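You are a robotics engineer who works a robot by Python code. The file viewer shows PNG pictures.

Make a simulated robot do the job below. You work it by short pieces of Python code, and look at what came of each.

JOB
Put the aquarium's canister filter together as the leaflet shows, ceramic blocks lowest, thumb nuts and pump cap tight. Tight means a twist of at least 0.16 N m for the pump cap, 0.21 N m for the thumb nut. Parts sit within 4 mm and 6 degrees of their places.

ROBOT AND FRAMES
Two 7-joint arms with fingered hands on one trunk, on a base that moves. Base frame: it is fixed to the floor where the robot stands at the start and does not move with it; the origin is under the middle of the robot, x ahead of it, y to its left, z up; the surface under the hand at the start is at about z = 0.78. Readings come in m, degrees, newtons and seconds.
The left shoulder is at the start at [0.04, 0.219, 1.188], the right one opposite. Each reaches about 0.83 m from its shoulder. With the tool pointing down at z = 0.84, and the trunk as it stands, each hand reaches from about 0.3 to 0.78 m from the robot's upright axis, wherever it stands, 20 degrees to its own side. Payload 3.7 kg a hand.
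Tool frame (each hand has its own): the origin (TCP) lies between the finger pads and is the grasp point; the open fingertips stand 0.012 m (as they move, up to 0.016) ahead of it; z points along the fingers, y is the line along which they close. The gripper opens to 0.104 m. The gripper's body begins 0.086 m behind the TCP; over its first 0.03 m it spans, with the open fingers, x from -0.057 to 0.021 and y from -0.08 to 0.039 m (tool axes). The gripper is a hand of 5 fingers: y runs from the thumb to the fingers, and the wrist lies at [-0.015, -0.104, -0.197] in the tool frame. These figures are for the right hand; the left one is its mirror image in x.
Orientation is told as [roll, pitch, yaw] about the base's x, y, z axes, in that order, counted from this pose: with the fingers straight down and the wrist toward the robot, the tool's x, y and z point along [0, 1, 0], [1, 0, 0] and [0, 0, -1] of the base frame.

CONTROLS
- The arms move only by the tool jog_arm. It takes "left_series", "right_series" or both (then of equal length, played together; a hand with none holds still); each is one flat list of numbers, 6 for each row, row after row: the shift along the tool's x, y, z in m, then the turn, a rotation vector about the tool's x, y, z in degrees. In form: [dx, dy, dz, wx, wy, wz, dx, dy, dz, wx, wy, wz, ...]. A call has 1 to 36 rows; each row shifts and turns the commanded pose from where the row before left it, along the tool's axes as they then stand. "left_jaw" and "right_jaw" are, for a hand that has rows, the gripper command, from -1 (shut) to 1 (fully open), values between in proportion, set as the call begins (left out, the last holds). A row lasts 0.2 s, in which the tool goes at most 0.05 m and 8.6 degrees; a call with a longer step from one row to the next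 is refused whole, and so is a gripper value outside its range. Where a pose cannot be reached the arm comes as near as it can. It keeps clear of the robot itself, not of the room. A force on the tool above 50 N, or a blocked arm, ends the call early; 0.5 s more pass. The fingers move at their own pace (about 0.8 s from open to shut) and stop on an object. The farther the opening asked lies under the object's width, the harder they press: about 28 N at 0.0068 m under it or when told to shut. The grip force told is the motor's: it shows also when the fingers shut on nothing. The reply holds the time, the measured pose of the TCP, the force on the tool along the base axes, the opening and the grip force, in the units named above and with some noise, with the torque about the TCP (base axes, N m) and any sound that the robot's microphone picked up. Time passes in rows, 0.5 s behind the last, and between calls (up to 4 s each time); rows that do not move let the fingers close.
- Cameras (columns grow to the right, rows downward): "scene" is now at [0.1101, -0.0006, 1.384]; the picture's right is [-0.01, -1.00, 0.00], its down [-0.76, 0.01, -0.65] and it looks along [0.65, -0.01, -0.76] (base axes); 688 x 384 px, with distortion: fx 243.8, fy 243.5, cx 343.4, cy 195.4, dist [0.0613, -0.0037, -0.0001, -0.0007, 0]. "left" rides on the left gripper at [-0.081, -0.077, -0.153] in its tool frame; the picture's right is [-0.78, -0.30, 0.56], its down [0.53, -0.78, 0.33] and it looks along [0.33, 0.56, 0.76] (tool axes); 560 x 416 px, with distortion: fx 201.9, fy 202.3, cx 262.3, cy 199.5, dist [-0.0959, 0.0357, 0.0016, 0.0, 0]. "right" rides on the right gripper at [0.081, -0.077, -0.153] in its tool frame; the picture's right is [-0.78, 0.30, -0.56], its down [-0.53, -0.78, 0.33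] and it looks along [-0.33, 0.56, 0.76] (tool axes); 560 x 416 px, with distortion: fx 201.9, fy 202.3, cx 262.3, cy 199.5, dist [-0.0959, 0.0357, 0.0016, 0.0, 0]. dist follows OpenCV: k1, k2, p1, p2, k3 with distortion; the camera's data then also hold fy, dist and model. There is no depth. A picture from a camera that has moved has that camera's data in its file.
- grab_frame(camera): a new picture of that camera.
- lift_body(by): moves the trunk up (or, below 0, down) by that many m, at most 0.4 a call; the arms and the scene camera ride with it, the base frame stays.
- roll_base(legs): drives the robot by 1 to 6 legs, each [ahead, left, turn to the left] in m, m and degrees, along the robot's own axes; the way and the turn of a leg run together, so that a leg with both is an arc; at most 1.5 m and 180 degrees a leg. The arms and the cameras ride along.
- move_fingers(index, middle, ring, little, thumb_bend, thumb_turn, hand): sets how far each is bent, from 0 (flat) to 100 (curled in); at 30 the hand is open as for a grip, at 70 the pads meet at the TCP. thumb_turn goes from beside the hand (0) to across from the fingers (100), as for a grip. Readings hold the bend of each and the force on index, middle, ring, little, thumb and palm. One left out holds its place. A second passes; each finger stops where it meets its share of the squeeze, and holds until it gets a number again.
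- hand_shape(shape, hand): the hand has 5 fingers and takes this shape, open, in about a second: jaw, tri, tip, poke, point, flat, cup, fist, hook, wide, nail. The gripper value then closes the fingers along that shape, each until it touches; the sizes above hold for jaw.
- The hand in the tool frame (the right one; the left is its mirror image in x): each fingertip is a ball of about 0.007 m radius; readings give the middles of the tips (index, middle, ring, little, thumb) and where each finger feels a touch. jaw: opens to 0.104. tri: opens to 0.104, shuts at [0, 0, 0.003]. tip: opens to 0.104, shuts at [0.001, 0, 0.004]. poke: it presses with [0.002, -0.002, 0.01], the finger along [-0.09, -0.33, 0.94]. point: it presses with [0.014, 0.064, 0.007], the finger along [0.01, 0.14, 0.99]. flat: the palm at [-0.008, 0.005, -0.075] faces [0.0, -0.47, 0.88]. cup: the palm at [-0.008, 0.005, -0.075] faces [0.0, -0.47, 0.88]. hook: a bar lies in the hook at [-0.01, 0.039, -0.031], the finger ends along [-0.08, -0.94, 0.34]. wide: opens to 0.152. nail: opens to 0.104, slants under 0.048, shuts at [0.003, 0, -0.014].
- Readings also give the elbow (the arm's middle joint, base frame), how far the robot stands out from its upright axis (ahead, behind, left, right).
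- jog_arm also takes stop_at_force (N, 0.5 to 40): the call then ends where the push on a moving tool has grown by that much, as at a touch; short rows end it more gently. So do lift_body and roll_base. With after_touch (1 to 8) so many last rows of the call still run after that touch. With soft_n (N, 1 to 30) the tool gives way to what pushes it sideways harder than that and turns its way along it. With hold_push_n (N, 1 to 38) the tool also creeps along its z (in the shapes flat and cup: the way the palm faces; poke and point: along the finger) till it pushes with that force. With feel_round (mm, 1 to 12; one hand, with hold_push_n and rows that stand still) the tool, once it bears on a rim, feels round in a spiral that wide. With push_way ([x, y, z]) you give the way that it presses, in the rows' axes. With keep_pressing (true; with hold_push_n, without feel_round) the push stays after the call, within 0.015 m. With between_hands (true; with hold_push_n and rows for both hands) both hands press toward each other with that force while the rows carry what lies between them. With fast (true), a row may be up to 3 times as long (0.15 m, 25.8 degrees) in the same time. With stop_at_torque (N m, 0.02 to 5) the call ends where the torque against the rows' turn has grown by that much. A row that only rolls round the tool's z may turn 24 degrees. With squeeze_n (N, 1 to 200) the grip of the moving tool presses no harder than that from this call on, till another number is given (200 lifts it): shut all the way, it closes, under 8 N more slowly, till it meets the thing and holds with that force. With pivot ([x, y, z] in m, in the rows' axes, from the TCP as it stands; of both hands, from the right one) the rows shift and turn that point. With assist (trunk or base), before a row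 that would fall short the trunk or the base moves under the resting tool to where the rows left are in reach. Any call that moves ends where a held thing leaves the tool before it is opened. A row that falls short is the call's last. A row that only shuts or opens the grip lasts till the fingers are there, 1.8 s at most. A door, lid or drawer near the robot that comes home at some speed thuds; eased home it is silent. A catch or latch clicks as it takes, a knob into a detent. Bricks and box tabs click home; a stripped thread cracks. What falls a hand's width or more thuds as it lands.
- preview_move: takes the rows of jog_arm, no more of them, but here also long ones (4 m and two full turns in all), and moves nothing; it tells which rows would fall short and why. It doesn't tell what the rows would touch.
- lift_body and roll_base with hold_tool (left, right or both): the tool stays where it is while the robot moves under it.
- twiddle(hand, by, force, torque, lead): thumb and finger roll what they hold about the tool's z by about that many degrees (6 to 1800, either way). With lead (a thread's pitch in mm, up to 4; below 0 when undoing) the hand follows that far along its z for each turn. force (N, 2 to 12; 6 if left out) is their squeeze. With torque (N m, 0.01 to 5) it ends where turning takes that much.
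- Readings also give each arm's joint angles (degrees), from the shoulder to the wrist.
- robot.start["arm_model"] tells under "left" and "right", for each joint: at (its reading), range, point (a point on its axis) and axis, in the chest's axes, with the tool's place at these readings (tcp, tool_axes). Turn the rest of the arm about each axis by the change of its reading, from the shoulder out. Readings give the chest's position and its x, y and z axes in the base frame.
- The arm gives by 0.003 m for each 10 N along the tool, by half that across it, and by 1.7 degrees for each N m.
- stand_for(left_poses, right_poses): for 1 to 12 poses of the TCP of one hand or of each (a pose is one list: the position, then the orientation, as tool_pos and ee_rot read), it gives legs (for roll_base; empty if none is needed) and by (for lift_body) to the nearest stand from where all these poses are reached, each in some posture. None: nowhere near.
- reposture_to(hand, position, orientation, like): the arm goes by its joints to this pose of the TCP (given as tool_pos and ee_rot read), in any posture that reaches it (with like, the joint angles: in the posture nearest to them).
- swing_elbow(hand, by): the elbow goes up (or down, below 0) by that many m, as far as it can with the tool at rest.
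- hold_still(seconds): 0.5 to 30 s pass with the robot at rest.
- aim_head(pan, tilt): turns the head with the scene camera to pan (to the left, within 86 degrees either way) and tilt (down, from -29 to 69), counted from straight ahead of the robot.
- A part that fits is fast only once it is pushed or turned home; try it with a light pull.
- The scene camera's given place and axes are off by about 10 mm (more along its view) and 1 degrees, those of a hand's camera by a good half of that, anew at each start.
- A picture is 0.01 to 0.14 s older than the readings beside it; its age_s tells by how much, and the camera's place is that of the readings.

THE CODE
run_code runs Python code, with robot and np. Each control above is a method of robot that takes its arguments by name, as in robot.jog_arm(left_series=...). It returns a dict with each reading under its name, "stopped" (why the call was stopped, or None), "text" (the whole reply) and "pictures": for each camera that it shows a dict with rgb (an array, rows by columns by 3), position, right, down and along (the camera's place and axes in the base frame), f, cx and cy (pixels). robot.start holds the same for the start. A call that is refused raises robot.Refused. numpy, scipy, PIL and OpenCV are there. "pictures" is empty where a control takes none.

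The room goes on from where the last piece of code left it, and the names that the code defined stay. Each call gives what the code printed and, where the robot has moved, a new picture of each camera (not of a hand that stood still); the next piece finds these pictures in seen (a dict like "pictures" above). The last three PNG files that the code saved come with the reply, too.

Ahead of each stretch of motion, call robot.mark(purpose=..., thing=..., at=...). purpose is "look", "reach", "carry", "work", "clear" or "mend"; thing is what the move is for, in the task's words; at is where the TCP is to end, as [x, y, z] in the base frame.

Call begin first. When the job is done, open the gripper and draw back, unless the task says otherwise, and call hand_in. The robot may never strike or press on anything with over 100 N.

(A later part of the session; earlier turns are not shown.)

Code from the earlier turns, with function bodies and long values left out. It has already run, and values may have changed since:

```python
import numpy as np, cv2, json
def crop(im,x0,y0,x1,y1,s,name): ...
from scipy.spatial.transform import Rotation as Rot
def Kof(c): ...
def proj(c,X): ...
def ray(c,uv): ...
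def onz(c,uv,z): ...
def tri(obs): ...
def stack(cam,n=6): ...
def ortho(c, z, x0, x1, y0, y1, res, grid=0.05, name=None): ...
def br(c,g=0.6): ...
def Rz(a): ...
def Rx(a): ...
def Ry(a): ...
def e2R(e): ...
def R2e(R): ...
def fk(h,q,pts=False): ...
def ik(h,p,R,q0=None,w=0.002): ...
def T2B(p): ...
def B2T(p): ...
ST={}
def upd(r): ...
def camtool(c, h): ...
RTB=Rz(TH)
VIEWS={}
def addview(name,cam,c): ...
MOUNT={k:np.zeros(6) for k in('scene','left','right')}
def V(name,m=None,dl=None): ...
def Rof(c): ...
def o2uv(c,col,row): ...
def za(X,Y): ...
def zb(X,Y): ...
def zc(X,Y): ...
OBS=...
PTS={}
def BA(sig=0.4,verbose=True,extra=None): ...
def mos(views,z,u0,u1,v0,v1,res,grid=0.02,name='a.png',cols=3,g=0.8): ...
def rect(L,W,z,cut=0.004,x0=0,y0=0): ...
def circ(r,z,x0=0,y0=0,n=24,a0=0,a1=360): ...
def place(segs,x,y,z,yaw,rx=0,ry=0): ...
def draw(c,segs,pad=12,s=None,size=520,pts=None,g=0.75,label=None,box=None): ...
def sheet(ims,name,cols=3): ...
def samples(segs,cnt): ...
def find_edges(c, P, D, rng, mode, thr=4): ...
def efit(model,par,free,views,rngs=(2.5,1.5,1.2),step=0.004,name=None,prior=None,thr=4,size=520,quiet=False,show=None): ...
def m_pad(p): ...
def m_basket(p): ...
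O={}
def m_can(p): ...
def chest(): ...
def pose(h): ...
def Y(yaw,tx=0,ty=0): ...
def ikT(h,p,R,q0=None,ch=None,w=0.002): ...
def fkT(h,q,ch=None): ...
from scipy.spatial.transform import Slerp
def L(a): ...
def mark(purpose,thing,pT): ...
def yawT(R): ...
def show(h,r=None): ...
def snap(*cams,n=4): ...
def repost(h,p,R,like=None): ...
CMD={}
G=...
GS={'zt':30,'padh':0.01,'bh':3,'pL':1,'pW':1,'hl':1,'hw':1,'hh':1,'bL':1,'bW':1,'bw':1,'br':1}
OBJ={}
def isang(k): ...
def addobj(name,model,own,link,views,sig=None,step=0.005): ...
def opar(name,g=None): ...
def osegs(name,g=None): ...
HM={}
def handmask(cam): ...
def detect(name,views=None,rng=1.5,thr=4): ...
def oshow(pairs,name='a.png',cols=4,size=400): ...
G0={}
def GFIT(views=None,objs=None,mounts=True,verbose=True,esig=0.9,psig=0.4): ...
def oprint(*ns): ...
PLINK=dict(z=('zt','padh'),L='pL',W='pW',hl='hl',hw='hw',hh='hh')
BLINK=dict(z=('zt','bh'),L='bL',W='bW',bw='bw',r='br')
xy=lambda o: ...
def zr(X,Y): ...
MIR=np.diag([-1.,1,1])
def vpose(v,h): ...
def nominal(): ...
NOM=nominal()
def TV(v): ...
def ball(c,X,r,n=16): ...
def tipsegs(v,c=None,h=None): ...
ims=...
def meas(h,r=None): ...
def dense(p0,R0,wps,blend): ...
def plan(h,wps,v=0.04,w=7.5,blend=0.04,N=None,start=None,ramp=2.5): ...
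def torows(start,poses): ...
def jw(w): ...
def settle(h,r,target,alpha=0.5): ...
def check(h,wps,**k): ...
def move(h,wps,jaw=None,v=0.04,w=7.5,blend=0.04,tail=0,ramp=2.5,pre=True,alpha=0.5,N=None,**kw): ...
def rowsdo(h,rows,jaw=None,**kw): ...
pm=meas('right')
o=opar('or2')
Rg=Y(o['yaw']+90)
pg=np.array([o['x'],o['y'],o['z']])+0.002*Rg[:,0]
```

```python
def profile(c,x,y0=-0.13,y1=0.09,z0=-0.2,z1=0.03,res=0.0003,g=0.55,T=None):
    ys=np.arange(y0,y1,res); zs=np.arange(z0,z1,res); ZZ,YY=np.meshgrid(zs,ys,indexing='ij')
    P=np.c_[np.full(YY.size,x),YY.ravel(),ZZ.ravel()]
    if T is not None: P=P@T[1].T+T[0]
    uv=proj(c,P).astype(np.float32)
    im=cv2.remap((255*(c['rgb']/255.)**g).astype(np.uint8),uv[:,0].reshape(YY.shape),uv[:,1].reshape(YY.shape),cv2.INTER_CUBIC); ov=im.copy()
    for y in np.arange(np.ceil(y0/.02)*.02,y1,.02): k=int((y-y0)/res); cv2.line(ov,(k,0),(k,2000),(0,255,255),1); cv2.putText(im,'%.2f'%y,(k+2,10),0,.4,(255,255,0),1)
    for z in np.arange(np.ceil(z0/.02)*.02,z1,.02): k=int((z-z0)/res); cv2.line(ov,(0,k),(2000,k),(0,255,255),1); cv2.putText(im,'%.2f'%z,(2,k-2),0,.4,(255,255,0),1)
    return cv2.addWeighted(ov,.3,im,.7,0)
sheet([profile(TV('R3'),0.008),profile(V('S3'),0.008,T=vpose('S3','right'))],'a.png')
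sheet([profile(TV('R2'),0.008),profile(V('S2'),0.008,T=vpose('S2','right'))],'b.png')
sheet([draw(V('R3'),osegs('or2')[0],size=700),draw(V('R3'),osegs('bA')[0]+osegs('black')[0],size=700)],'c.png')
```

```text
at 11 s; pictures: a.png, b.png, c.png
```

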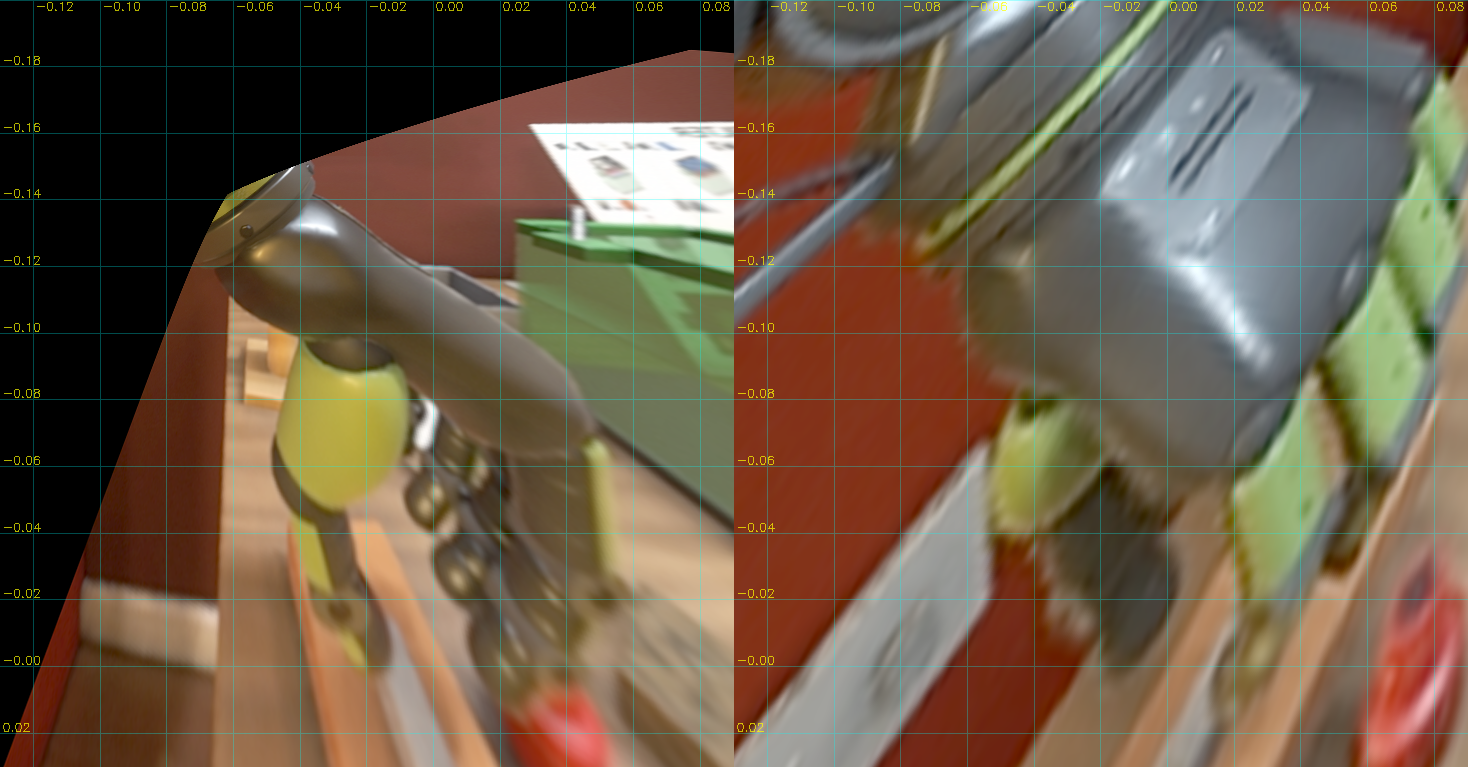

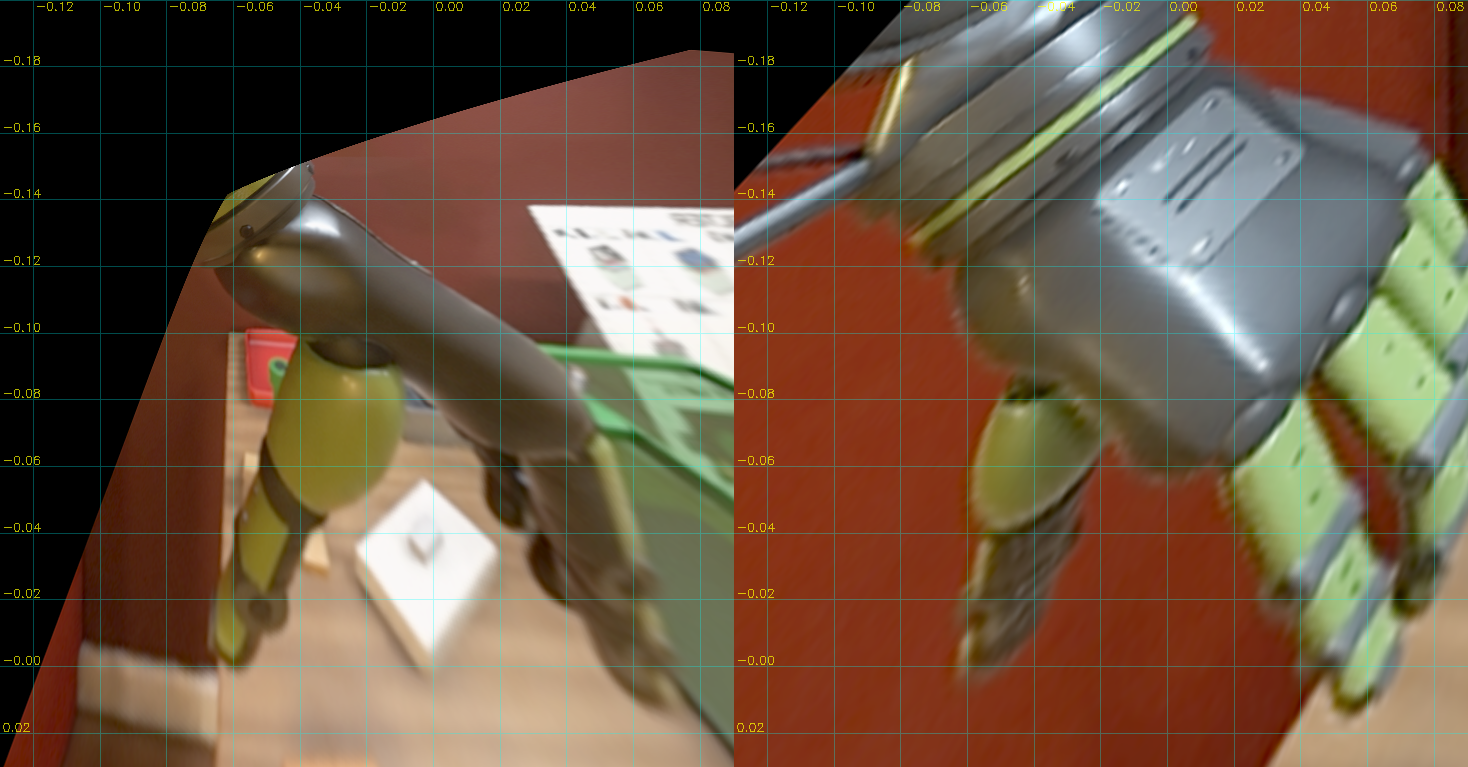

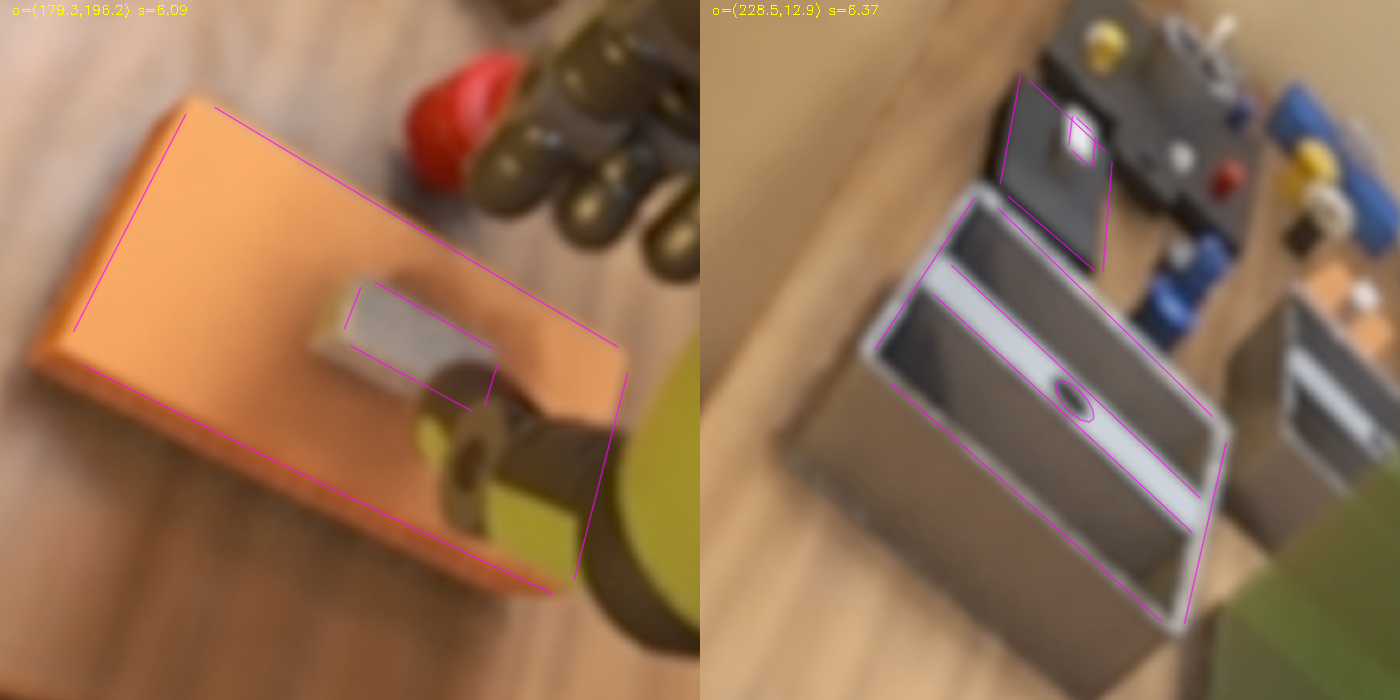

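```python
def handcaps(st,h):
    T=np.array(st[h+'_fingertips']); sx=1 if h=='right' else -1; T=T*[sx,1,1]; caps=[]
    KN=np.array([[0.011,0.027,-0.066],[-0.008,0.030,-0.068],[-0.027,0.028,-0.071],[-0.046,0.024,-0.076]])
    for i in range(4):
        k=KN[i];t=T[i]; l1,l2=[(.042,.040),(.045,.042),(.043,.040),(.036,.033)][i]
        d=t-k;D=np.linalg.norm(d);e=d/D; n=np.array([0,e[2],-e[1]]); n/=np.linalg.norm(n)
        a=(l1*l1-l2*l2+D*D)/(2*D); hh=np.sqrt(max(l1*l1-a*a,0)); m=k+a*e+hh*n
        m2=(m+t)/2+0.003*n
        caps+=[(k,m,0.0095),(m,m2,0.0085),(m2,t,0.0072)]
    t=T[4]; b=np.array([0,-0.034,-0.075]); m=np.array([0,-0.036+0.42*(t[1]+0.018),-0.042]); m2=m*0.35+t*0.65+[0,-0.002,0]
    caps+=[(b,b*0.4+m*0.6,0.018),(b,m,0.012),(m,m2,0.010),(m2,t,0.0085)]
    for x in(0.006,-0.015,-0.040): caps.append((np.array([x,0.025,-0.075]),np.array([x*0.8,-0.045,-0.115]),0.018))
    caps.append((np.array([-0.015,-0.058,-0.135]),np.array([-0.015,-0.104,-0.197]),0.036))
    return [(a*[sx,1,1],b*[sx,1,1],r) for a,b,r in caps]
def mkmask(v,grow=2,extra=None):
    d=VIEWS[v]; H,W=d['rgb'].shape[:2]; m=np.zeros((H,W),np.uint8)
    for h in('left','right'):
        own=d['cam']==h; c=TV(v) if own else V(v); p,R=(np.zeros(3),np.eye(3)) if own else vpose(v,h)
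        for a,b,r in handcaps(d['st'],h):
            for t in np.linspace(0,1,12):
                X=R@(a+(b-a)*t)+p; Q=np.array([s[0] for s in ball(c,X,r,12)]); Yc=(Q-c['position'])@Rof(c).T
                if (Yc[:,2]<0.02).any() or (np.linalg.norm(Yc[:,:2],axis=1)/Yc[:,2]>3).any(): continue
                cv2.fillConvexPoly(m,np.round(proj(c,Q)).astype(np.int32),1)
    if grow: m=cv2.dilate(m,cv2.getStructuringElement(cv2.MORPH_ELLIPSE,(2*grow+1,2*grow+1)))
    d['mask']=m>0; return m
_snap=snap
def snap(*cams,n=4):
    o=_snap(*cams,n=n)
    for v in([o] if isinstance(o,str) else o): mkmask(v)
    return o
ims=[]
for v in('R3','R2'):
    m=mkmask(v,0); im=br(VIEWS[v],0.5)['rgb'].copy(); im=cv2.resize(im,None,fx=2,fy=2,interpolation=cv2.INTER_CUBIC)
    cs,_=cv2.findContours(cv2.resize(m,None,fx=2,fy=2),cv2.RETR_LIST,cv2.CHAIN_APPROX_NONE); cv2.drawContours(im,cs,-1,(255,0,255),1); ims.append(im[250:,380:]); mkmask(v)
sheet(ims,'b.png')
detect('or2',['R3'],rng=2.5); detect('bA',['R3','S3'],rng=2); GFIT(verbose=False)
detect('or2',['R3'],rng=1.2); detect('bA',['R3','S3'],rng=1.2)
OBS['lTR']['R3']=(502.5,108.5);OBS['hdirty']['R3']=(265,154)
GFIT(); oprint('or2','bA'); oshow([('or2','R3'),('bA','R3')],size=600)
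print(VIEWS['R3']['dl'],{k:np.round(proj(V('R3'),PTS[k])[0]-OBS[k]['R3'],1) for k in OBS if 'R3' in OBS[k]})
o=opar('or2'); print('tab in tool frame',(np.array([o['x'],o['y'],o['z']])-CMD['right'][0])@CMD['right'][1])
```

```text
scene [10.19 -8.05  3.28  0.89  0.26  0.45] +- [1.94 2.51 2.68 0.13 0.14 0.15]
left [ 4.32 -0.14  0.13  0.41 -0.32 -0.44] +- [2.24 2.02 2.69 0.14 0.14 0.16]
right [-1.01 -8.66  1.34  0.05 -0.57 -0.04] +- [1.87 1.42 2.45 0.12 0.12 0.15]
med 0.12210535137823382 it 5 {'zt': (0.7825, 3.2), 'padh': (0.018, 0.0), 'bh': (0.0378, 0.6), 'pL': (0.1049, 0.4), 'pW': (0.05, 0.3), 'hl': (0.03, 0.7), 'hw': (0.0119, 0.4), 'hh': (0.0134, 0.5), 'bL': (0.1138, 0.4), 'bW': (0.1334, 0.4), 'bw': (0.0225, 0.3), 'br': (0.0077, 0.3)}
or2 {'x': (0.592, 0.8), 'y': (-0.1652, 0.8), 'yaw': (-5.69, 0.4)}
bA {'x': (0.5738, 1.3), 'y': (0.1816, 1.2), 'yaw': (-2.72, 0.3)}
[ 0.35890677  0.29288358  0.06103182  0.01787085 -0.01864101  0.00943184] {'hdirty': array([ 0.2, -0.1]), 'lTR': array([-0. , -2.3])}
tab in tool frame [-0.00264409  0.00010648  0.04499024]
at 11 s; pictures: b.png, a.png
```

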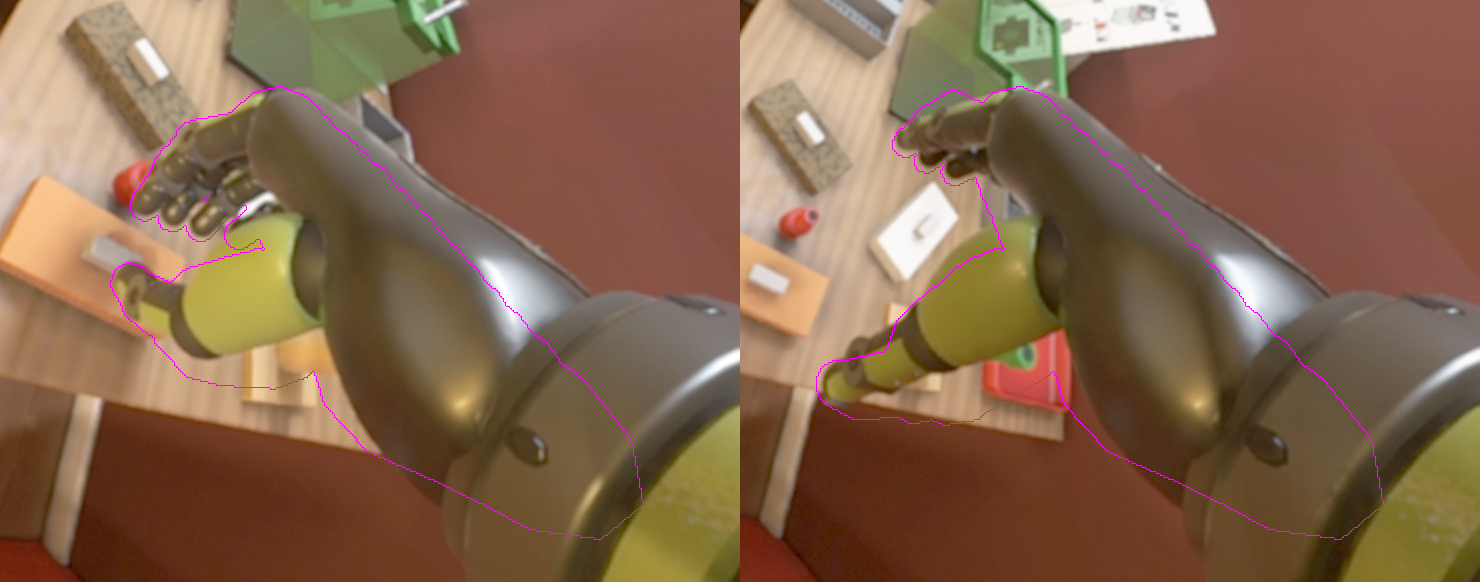

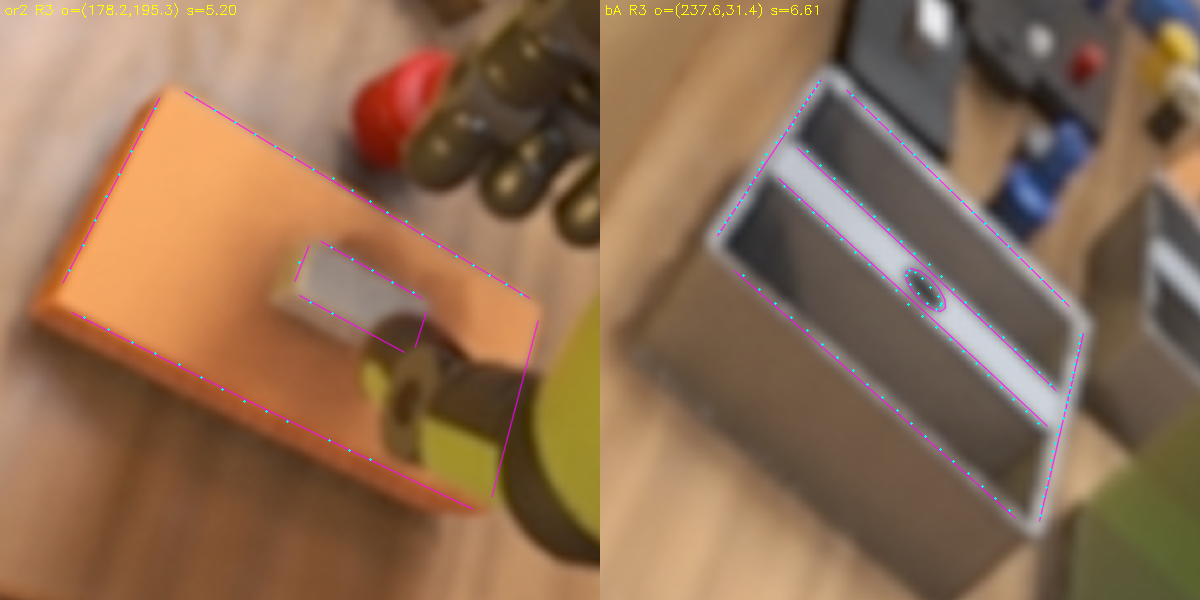

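```python
del OBS['lTR']['R3']
def touch(h,fast,slow,F=2.0,step=0.001,jaw=None,d=(0,0,-1),fstep=0.005,**kw):
    dv=CMD[h][1].T@np.array(d,float); rows=[]
    if fast>0:
        n=int(np.ceil(fast/fstep)); rows+=[np.r_[dv*fast/n,0,0,0]]*n
    n=int(np.ceil(slow/step)); rows+=[np.r_[dv*slow/n,0,0,0]]*n
    assert len(rows)<=36,len(rows)
    return rowsdo(h,rows,jaw=jaw,stop_at_force=F,**kw)
r=touch('right',0.027,0.015,F=2.0,jaw=0.026)
print(r['text']); print(CMD['right'][0])
```

```text
right t 14.2 p [ 0.5905 -0.1658  0.8131] rpy [ 0.1  0.  84.4] F [ 0.2 -0.   1. ] M [-0.03  0.03 -0.02] w 0.0258 g 0.1 ff [0.1, 0.0, 0.0, 0.0, 0.6, 0.0] bend [61.0, 60.0, 60.0, 60.0, 60.0, 100.0]
   q [37.0, 80.6, -65.4, 106.1, 114.1, -51.3, -79.1] elbow [ 0.35  -0.376  1.135] chest [0.2617 0.1542 1.1874] stopped: stopped in row 14 (right hand): the force on the tool changed by as much as was asked; the commanded pose now lies on the row's line, as far along as the tool got
    right_touch : [None, None, None, None, [0.0035, -0.0238, 0.0121]]
    right joints allow a turn about the tool's z of : [30.0, -150.0]
    stopped in row 14 (right hand) : the force on the tool changed by as much as was asked; the commanded pose now lies on the row's line, as far along as the tool got
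t: 14.2
left_tool_pos: [0.775, 0.1684, 1.0914]
left_ee_rot: [0.0, 0.0, -18.8]
left_force: [-0.4, 0.9, -0.4]
left_wrist_torque: [-0.02, -0.02, 0.0]
left_gripper_width: 0.1035
left_grasp_force: 0.0
left_shape: jaw
left_bend: [30.0, 30.0, 30.0, 30.0, 30.0, 97.0]
left_finger forces: [0.0, 0.0, 0.1, 0.1, 0.1, 0.0]
left_fingertips: [[-0.0062, 0.0577, 0.0032], [0.011, 0.0587, 0.0044], [0.0276, 0.0598, 0.0006], [0.0436, 0.057, -0.0192], [-0.0002, -0.0591, 0.0023]]
left_joint angles: [70.1, 62.7, -43.2, 129.7, 68.2, -99.3, 55.1]
left_elbow: [0.6389, 0.4693, 1.1487]
right_tool_pos: [0.5068, -0.3455, 0.8131]
right_ee_rot: [0.1, 0.0, 65.8]
right_force: [0.2, -0.1, 1.0]
right_wrist_torque: [-0.02, 0.04, -0.02]
right_gripper_width: 0.0258
right_grasp_force: 0.1
right_shape: jaw
right_bend: [61.0, 60.0, 60.0, 60.0, 60.0, 100.0]
right_finger forces: [0.1, 0.0, 0.0, 0.0, 0.6, 0.0]
right_fingertips: [[0.0059, 0.0208, 0.0046], [-0.0108, 0.0199, 0.0043], [-0.0273, 0.021, 0.0006], [-0.0428, 0.0223, -0.0112], [-0.0003, -0.0206, 0.0021]]
right_touch: [-, -, -, -, [0.0035, -0.0238, 0.0121]]
right_joint angles: [37.0, 80.6, -65.4, 106.1, 114.1, -51.3, -79.1]
right_elbow: [0.2116, -0.4675, 1.1351]
right joints allow a turn about the tool's z of: [30.0, -150.0]
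trunk travel left (down, up): [-0.425, 0.047]
robot x, y, heading: [0.2959, 0.0639, -18.7]
stands out: [0.496, 0.327, 0.57, 0.595]
chest position: [0.2972, 0.0627, 1.1874]
chest axes: [[0.9473, -0.3205, -0.0011], [0.3205, 0.9473, 0.0004], [0.0009, -0.0007, 1.0]]
head pan, tilt: [-0.7, 49.3]
stopped in row 14 (right hand): the force on the tool changed by as much as was asked; the commanded pose now lies on the row's line, as far along as the tool got
[ 0.59060565 -0.16603423  0.81330265]
at 14 s; pictures: scene, right
```

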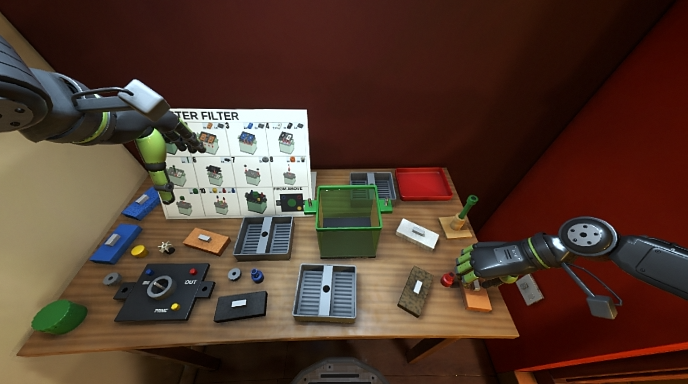

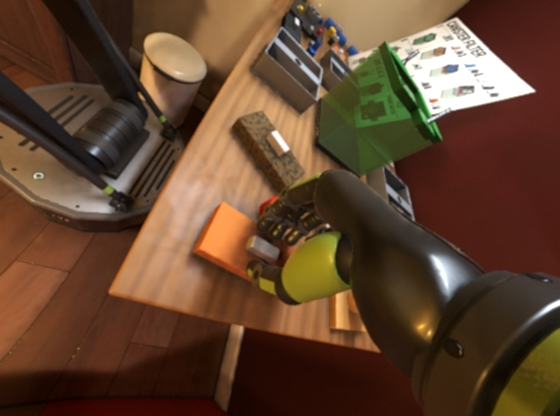

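```python
G0['zt']=0.783; GS['zt']=0.7
mark('reach','ceramic block',CMD['right'][0]+[0,0,0.002])
r=rowsdo('right',[[0,0,-0.002,0,0,0]]+[[0]*6]*2,jaw=0,squeeze_n=16)
print(ST['right_fingertips']); v=snap('right')
crop(VIEWS[v]['rgb'],170,160,350,320,6,'a.png')
```

```text
right t 15.2 p [ 0.5895 -0.1641  0.8157] rpy [ 0.   0.  84.4] F [-0.7  0.6  0. ] M [-0.02  0.    0.01] w 0.0062 g 0.0 ff [0.6, 0.7, 0.0, 0.0, 0.5, 0.1] bend [66.0, 67.0, 70.0, 70.0, 66.0, 100.0]
   q [37.2, 80.7, -65.3, 106.5, 114.1, -51.4, -78.8] elbow [ 0.348 -0.375  1.14 ] chest [0.2616 0.1544 1.1874] stopped: None
    left_mean force : [0.07, -0.1, 0.18]
    right_mean force : [0.02, -0.1, 0.3]
    right_touch : [[0.0063, 0.0039, 0.0055], [-0.0107, 0.0033, 0.0048], None, None, [-0.0002, -0.0076, 0.0028]]
    right joints allow a turn about the tool's z of : [30.0, -150.0]
[[0.0059, 0.0095, 0.0055], [-0.0108, 0.0102, 0.0054], [-0.0271, 0.0083, 0.0002], [-0.0423, 0.0097, -0.0123], [0.0, -0.015, 0.0034]]
views ['R4']
at 15 s; pictures: scene, right, a.png
```

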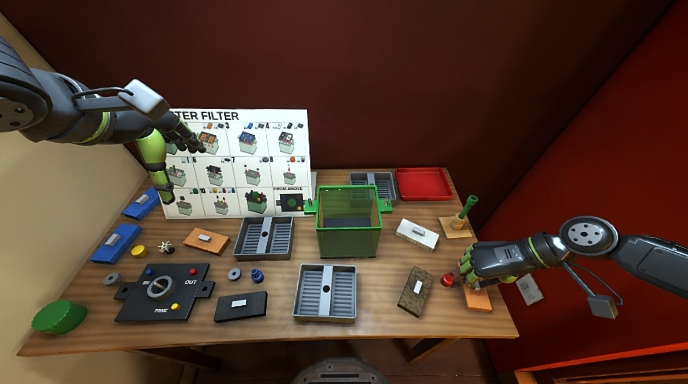

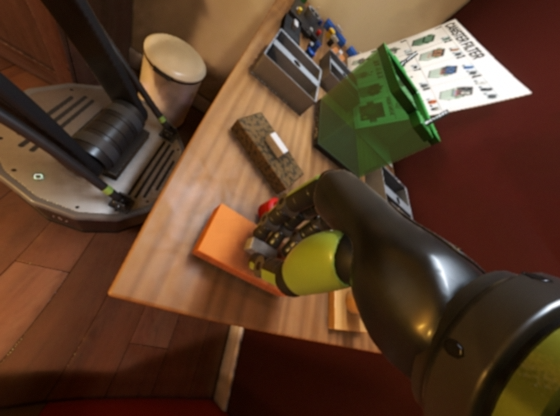

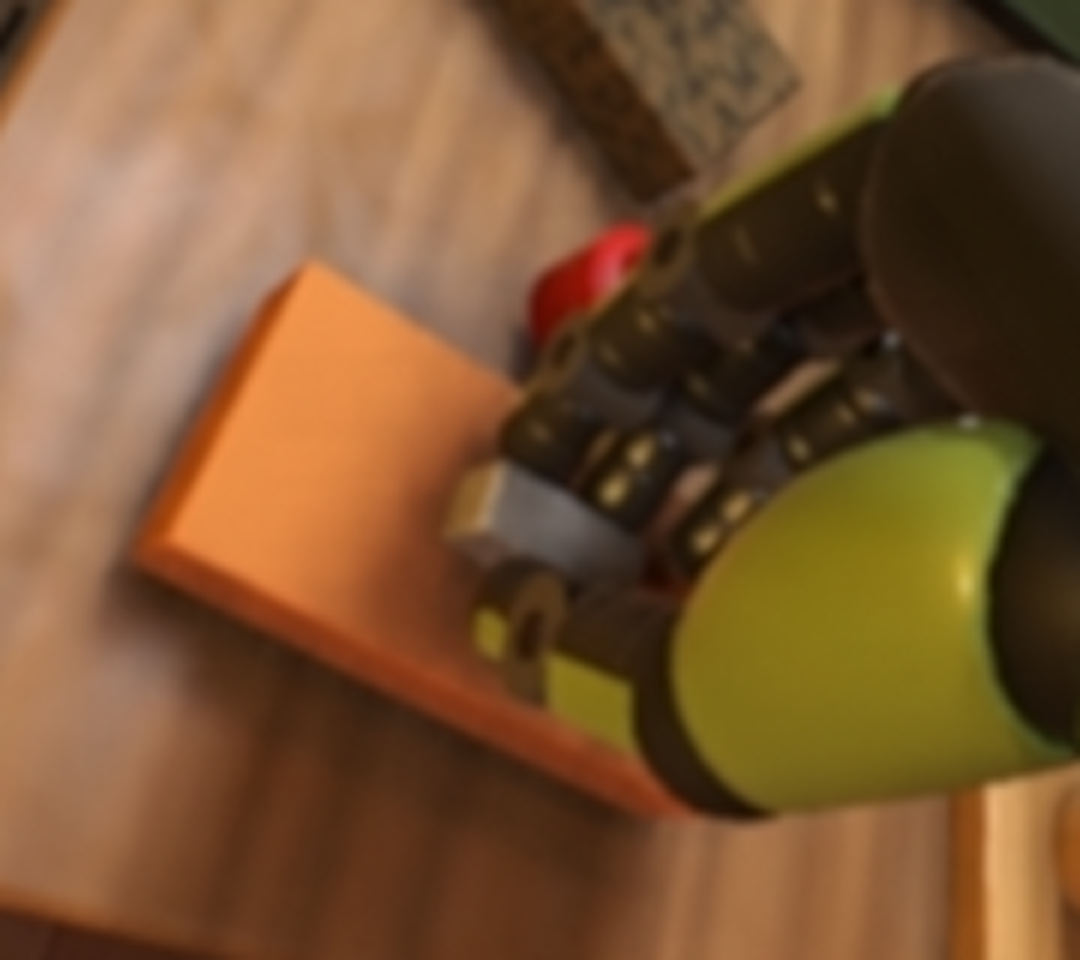

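```python
r=rowsdo('right',[[0]*6],jaw=0,squeeze_n=16)
print(ST['right_fingertips'])
```

```text
right t 15.9 p [ 0.5895 -0.1646  0.8153] rpy [ 0.   0.  84.4] F [-0.4 -1.8  0.2] M [0.02 0.01 0.02] w 0.0049 g 15.8 ff [8.4, 5.8, 0.1, 0.0, 14.5, 0.0] bend [68.0, 68.0, 71.0, 71.0, 66.0, 100.0]
   q [37.1, 80.7, -65.3, 106.4, 114.2, -51.4, -78.9] elbow [ 0.348 -0.375  1.14 ] chest [0.2616 0.1542 1.1874] stopped: None
    left_mean force : [0.16, -0.12, 0.4]
    right_mean force : [-0.1, 0.12, 0.43]
    right_touch : [[0.0067, 0.0049, 0.0051], [-0.0112, 0.0052, 0.0041], None, None, [0.0006, -0.0073, 0.0031]]
    right joints allow a turn about the tool's z of : [30.0, -150.0]
[[0.0065, 0.0094, 0.0032], [-0.0112, 0.0085, 0.0043], [-0.0272, 0.0031, 0.0009], [-0.0426, 0.0049, -0.0112], [-0.0009, -0.0121, 0.0027]]
at 16 s; pictures: scene
```

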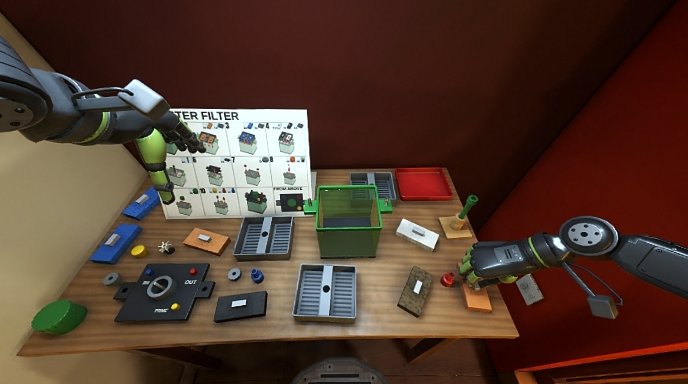

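```python
def bay(b,side):
    o=opar(b) if isinstance(b,str) else b; return np.array([o['x'],o['y'],o['z']])+Rz(o['yaw'])@np.array([0,side*0.0383,0]),o['yaw']
c,yw=bay('bA',-1); R=Y(yw+90); p0=CMD['right'][0]
pt=c+0.002*R[:,0]+[0,0,0.042]
mark('carry','ceramic block',pt-[0,0,0.04])
r=move('right',[(p0+[0,0,0.07],CMD['right'][1],0.035),(pt+[0,0,0.022],R,0.03),(pt,R)])
sv,rv=snap('scene','right')
def inhand(model,par,free,v,**k): return efit(model,par,free,[(v,TV(v))],**k)
# pad in the tool frame: object z is up = -tool z
FL=np.diag([1,-1,-1.])
def flip(model):
    def f(p):
        o=model(p); s,m=o if isinstance(o,tuple) else (o,[0]*len(o))
        return [a@FL for a in s],m
    return f
pp={k:opar('or2')[k] for k in('L','W','hl','hw','hh')}
ih=inhand(flip(m_pad),dict(pp,x=-0.0025,y=0.001,z=-0.0143,yaw=0,rx=0,ry=0),['x','y','z','yaw','rx','ry'],rv,prior=dict(z=0.7,rx=2,ry=2),rngs=(3,2,1.2),size=700)
sheet(efit.ims+[draw(V(rv),osegs('bA')[0],size=700)],'a.png')
crop(VIEWS[sv]['rgb'],280,220,440,340,8,'b.png')
```

```text
right t 19.5 p [0.5711 0.1421 0.8625] rpy [ 0.2  0.1 87.3] F [-0.2 -0.1 -0.9] M [-0.    0.01  0.05] w 0.0041 g 15.9 ff [8.9, 6.1, 0.0, 0.0, 14.9, 0.0] bend [67.0, 68.0, 71.0, 71.0, 67.0, 100.0]
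   q [49.4, 37.9, -72.0, 124.2, 65.1, -63.2, -9.8] elbow [ 0.504 -0.243  1.023] chest [0.2629 0.1544 1.1867] stopped: None
    right_touch : [[0.0068, 0.0055, 0.0044], [-0.0107, 0.0041, 0.004], None, None, [0.0003, -0.0074, 0.003]]
    right joints allow a turn about the tool's z of : [80.0, -190.0]
   err mm [ 0.6 -1.5 -0.6] deg [-0.06  0.25  0.04]
views ['S4', 'R5']
{'x': (-0.0026, 0.3), 'y': (0.0, 0.39), 'z': (-0.0143, 0.42), 'yaw': (-2.23, 0.73), 'rx': (4.41, 1.0), 'ry': (0.02, 1.07)} med 0.07 n 37
at 20 s; pictures: scene, right, a.png, b.png
```

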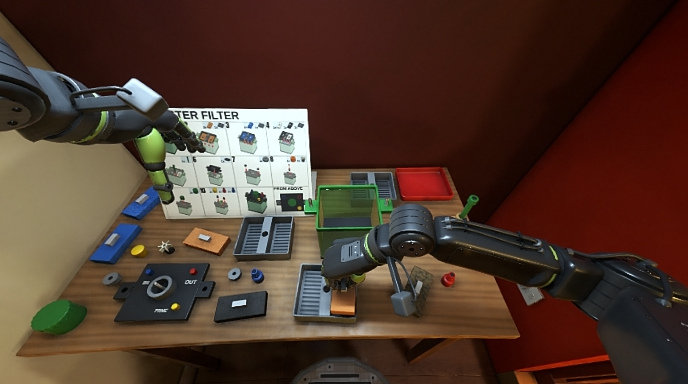

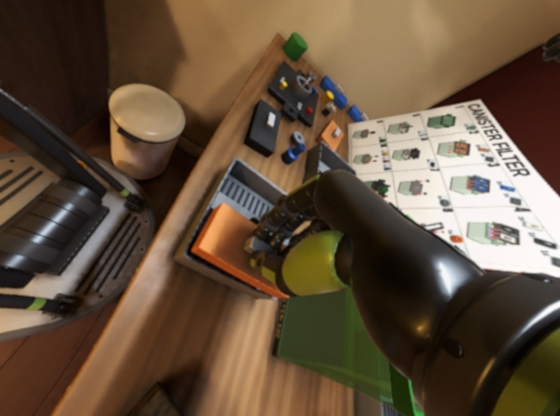

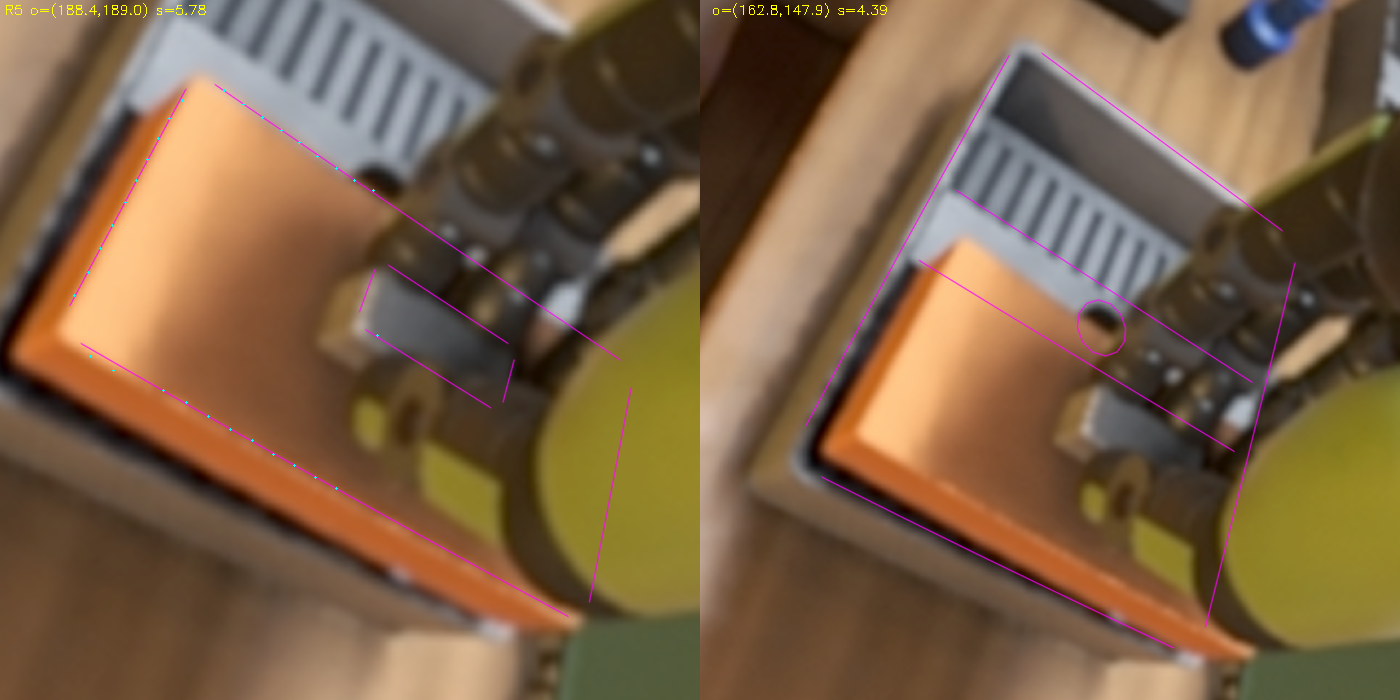

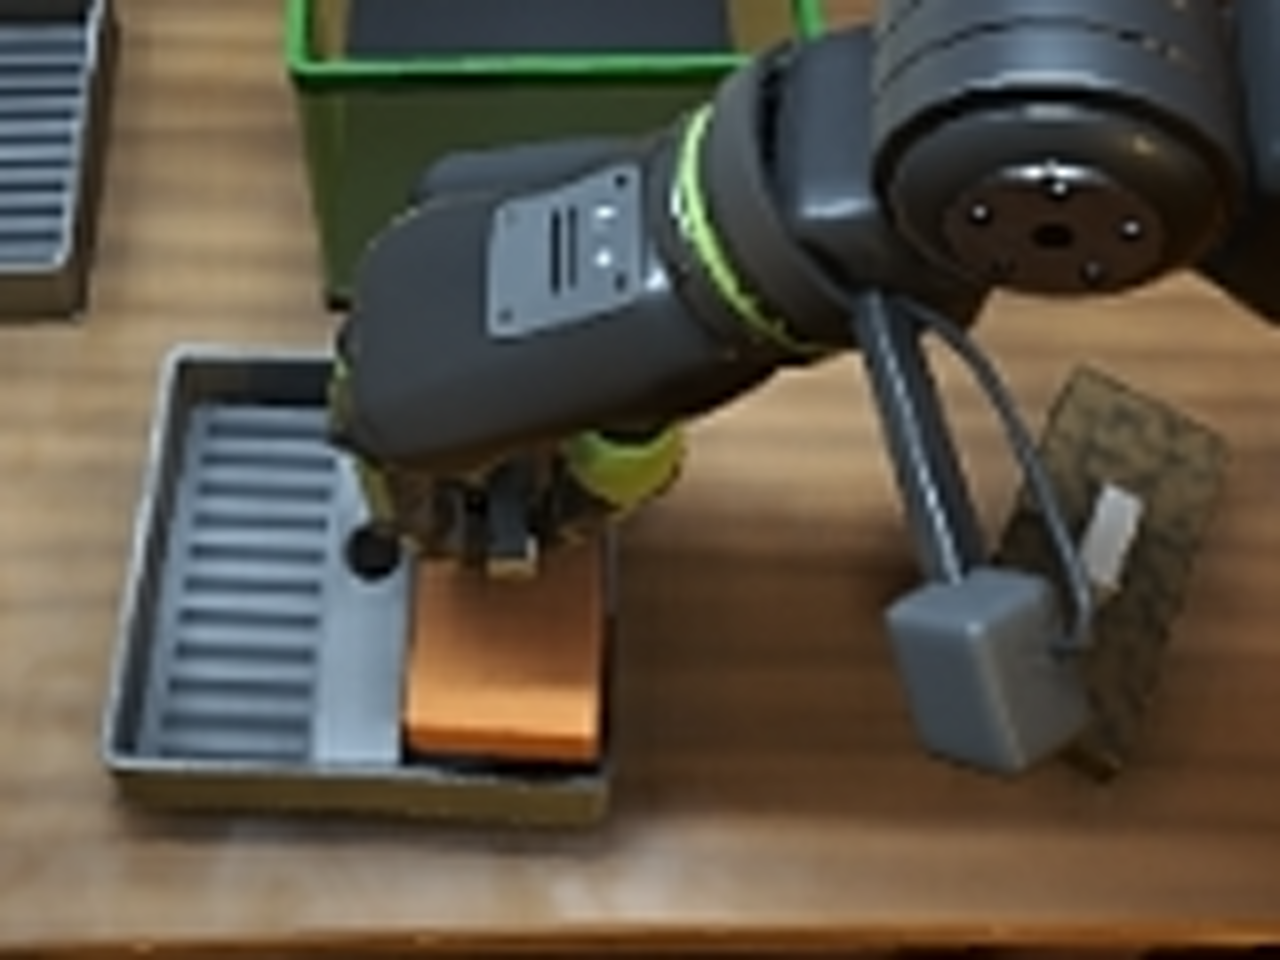

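```python
def box(L_,W_,z0,z1,cut=0.004,vert=True,x0=0,y0=0):
    N=[np.array(n,float) for n in([0,1,0],[1,0,0],[0,-1,0],[-1,0,0])]; up=np.array([0,0,1.])
    s=rect(L_,W_,z1,cut,x0,y0)+rect(L_,W_,z0,cut,x0,y0); nr=[[n,up] for n in N]+[[n] for n in N]
    if vert:
        for sx in(1,-1):
            for sy in(1,-1):
                s.append(np.array([[x0+sx*L_/2,y0+sy*W_/2,z0+0.003],[x0+sx*L_/2,y0+sy*W_/2,z1-0.003]])); nr.append([np.array([sx,0,0.]),np.array([0,sy,0.])])
    return s,nr
def Rp(p): return Rz(p['yaw'])@Ry(p.get('ry',0))@Rx(p.get('rx',0))
def fin(p,s,md,nr):
    R=Rp(p); t=np.array([p['x'],p['y'],p['z']])
    return [a@R.T+t for a in s],md,[None if n is None else [R@k for k in n] for n in nr]
def m_pad3(p):
    s,nr=box(p['L'],p['W'],-p['H'],0); s2=rect(p['hl'],p['hw'],p['hh'],cut=0.002)
    return fin(p,s+s2,[0]*(len(s)+4),nr+[None]*4)
def hull(c,P,grow=2):
    H,W=c['rgb'].shape[:2]; m=np.zeros((H,W),np.uint8); uv=proj(c,P); uv=uv[uv[:,0]>-5e3]
    cv2.fillConvexPoly(m,cv2.convexHull(np.round(np.clip(uv,-3000,3000)).astype(np.int32)),1)
    return cv2.dilate(m,cv2.getStructuringElement(cv2.MORPH_ELLIPSE,(2*grow+1,2*grow+1)))>0
def allpts(o): return np.concatenate(o[0] if isinstance(o,tuple) else o)
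def visible(c,o,cnt,P):
    if not isinstance(o,tuple) or len(o)<3: return np.ones(len(P),bool)
    out=[]
    for s,n in zip(o[0],o[2]):
        d=c['position']-s.mean(0); d/=np.linalg.norm(d)
        if n is None: out.append(True)
        elif isinstance(n,dict): out.append(abs(d@n['sil'])<n.get('tol',0.1))
        else: out.append(max(d@k for k in n)>0.08)
    return np.repeat(out,cnt)
def vsegs(c,o):
    if not isinstance(o,tuple): return o
    ok=visible(c,o,[1]*len(o[0]),o[0]); return [s for s,k in zip(o[0],ok) if k]
def efit(model,par,free,views,rngs=(2.5,1.5,1.2),step=0.004,name=None,prior=None,thr=4,size=520,quiet=False,occ=None,g=0.75,pad=12,p0=None):
    par=dict(par); views=[(v,V(v)) if isinstance(v,str) else v for v in views]
    if occ is not None:
        for v,c in views: c['mask']=(c['mask'] if c.get('mask') is not None else False)|np.any([hull(c,k) for k in occ],0)
    def M(p):
        o=model(p); return o if isinstance(o,tuple) else (o,[0]*len(o))
    o=M(par); cnt=[max(1,int(np.linalg.norm(b-a)/step)) for a,b in o[0]]; mode=np.repeat(o[1],cnt)
    sc=np.array([1. if isang(k) else 1000. for k in free]); pp0=np.array([(p0 or {}).get(k,par[k]) for k in free])*sc
    psig=np.array([(prior or {}).get(k,30.) for k in free])/0.6
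    for rng in rngs:
        o=M(par); P,D=samples(o[0],cnt); E=[]
        for _,c in views:
            q,n,ok=find_edges(c,P,D,rng,mode,thr); E.append((q,n,ok&visible(c,o,cnt,P)))
        x=np.array([par[k] for k in free])*sc
        def f(x):
            p=dict(par); p.update(zip(free,x/sc)); P,_=samples(M(p)[0],cnt)
            return np.concatenate([(((proj(c,P)-q)*n).sum(1))[ok] for (_,c),(q,n,ok) in zip(views,E)])
        for it in range(8):
            e=f(x); J=np.stack([(f(x+0.01*k)-e)/0.01 for k in np.eye(len(x))],1); w=1/(1+(e/(0.5 if it>1 else rng))**2)
            H=J.T@(w[:,None]*J)+np.diag(1/psig**2); x=x-np.linalg.solve(H,J.T@(w*e)+(x-pp0)/psig**2)
        par.update(zip(free,x/sc))
    sd=np.sqrt(np.diag(np.linalg.inv(H)))*0.6
    if not quiet: print({k:(round(float(par[k]),2 if isang(k) else 4),round(float(e),2)) for k,e in zip(free,sd)},'med',round(float(np.median(np.abs(e))),2),'n',len(e))
    efit.ims=[draw(c,vsegs(c,M(par)),pts=q[ok],label=v,size=size,g=g,pad=pad) for (v,c),(q,n,ok) in zip(views,E)]
    if name: sheet(efit.ims,name)
    return {k:float(v) for k,v in par.items()}
def detect(name,views=None,rng=1.5,thr=4,occ=None):
    o=OBJ[name]; m=osegs(name); segs,md=m[:2]
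    if 'cnt' not in o: o['cnt']=[max(1,int(np.linalg.norm(b-a)/o['step'])) for a,b in segs]
    P,D=samples(segs,o['cnt'])
    for v in views or o['views']:
        if v not in o['views']: o['views'].append(v)
        c=V(v)
        if occ is not None: o.setdefault('occ',{})[v]=np.any([hull(c,k) for k in occ],0)
        if v in o.get('occ',{}): c['mask']=(c['mask'] if c.get('mask') is not None else False)|o['occ'][v]
        q,n,ok=find_edges(c,P,D,rng,np.repeat(md,o['cnt']),thr); o['E'][v]=(q,n,ok&visible(c,m,o['cnt'],P))
def toolof(v):
    # tool pose in T that goes with the fitted pose of hand view v
    c=V(v); t=TV(v); R=c['R'].T@t['R']; return c['position']-R@t['position'],R
def par2T(p): return np.array([p['x'],p['y'],p['z']]),Rp(p)
def T2par(t,R,**k):
    e=Rot.from_matrix(R).as_euler('xyz',degrees=True); return dict(k,x=t[0],y=t[1],z=t[2],rx=e[0],ry=e[1],yaw=e[2])
PP=dict(L=0.105,W=0.050,hl=0.030,hw=0.012,hh=0.0135,H=0.018)
tp,tR=toolof(rv)
pd=dict(PP,x=tp[0]+0.0025,y=tp[1],z=tp[2]-0.0143,yaw=-3,rx=0,ry=0)
occ=[allpts(m_pad3(pd))]
detect('bA',[rv,sv],rng=2.5,occ=occ); GFIT(verbose=False); detect('bA',[rv,sv],rng=1.2); GFIT(); oprint('bA')
tp,tR=toolof(rv); print(tp,CMD['right'][0],VIEWS[rv]['dl'])
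pd=efit(m_pad3,pd,['x','y','z','yaw','rx','ry','H'],[rv,sv],prior=dict(z=1.5,rx=4,ry=3,H=2),rngs=(3,2,1.2))
ims=efit.ims; oshow([('bA',rv),('bA',sv)],size=520,name='b.png'); sheet(ims,'a.png')
print('bay',bay('bA',-1))
```

```text
scene [10.53 -8.47  3.99  0.89  0.24  0.43] +- [1.72 1.64 1.61 0.13 0.13 0.12]
left [ 4.77 -0.99  0.28  0.39 -0.32 -0.47] +- [1.8  1.49 1.28 0.13 0.14 0.14]
right [-0.79 -8.84  1.65  0.07 -0.6  -0.06] +- [0.93 1.02 1.19 0.11 0.11 0.12]
med 0.12372497678708785 it 0 {'zt': (0.783, 0.7), 'padh': (0.018, 0.0), 'bh': (0.0377, 0.6), 'pL': (0.1048, 0.4), 'pW': (0.0499, 0.2), 'hl': (0.03, 0.7), 'hw': (0.0119, 0.4), 'hh': (0.0134, 0.5), 'bL': (0.1137, 0.4), 'bW': (0.1332, 0.4), 'bw': (0.0224, 0.3), 'br': (0.0077, 0.3)}
bA {'x': (0.5744, 0.9), 'y': (0.1812, 1.0), 'yaw': (-2.81, 0.2)}
[0.56992128 0.14242754 0.86115857] [0.57034885 0.14274587 0.86206512] [ 0.06615153 -0.37546123  0.02458509 -0.01670917 -0.00107816  0.00183356]
{'x': (0.5725, 0.24), 'y': (0.1424, 0.26), 'z': (0.8471, 0.73), 'yaw': (-4.76, 0.26), 'rx': (-4.79, 0.72), 'ry': (1.25, 0.65), 'H': (0.0207, 0.78)} med 0.12 n 110
bay (array([0.57254319, 0.1429048 , 0.82070601]), -2.809619711020051)
at 20 s; pictures: b.png, a.png
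```

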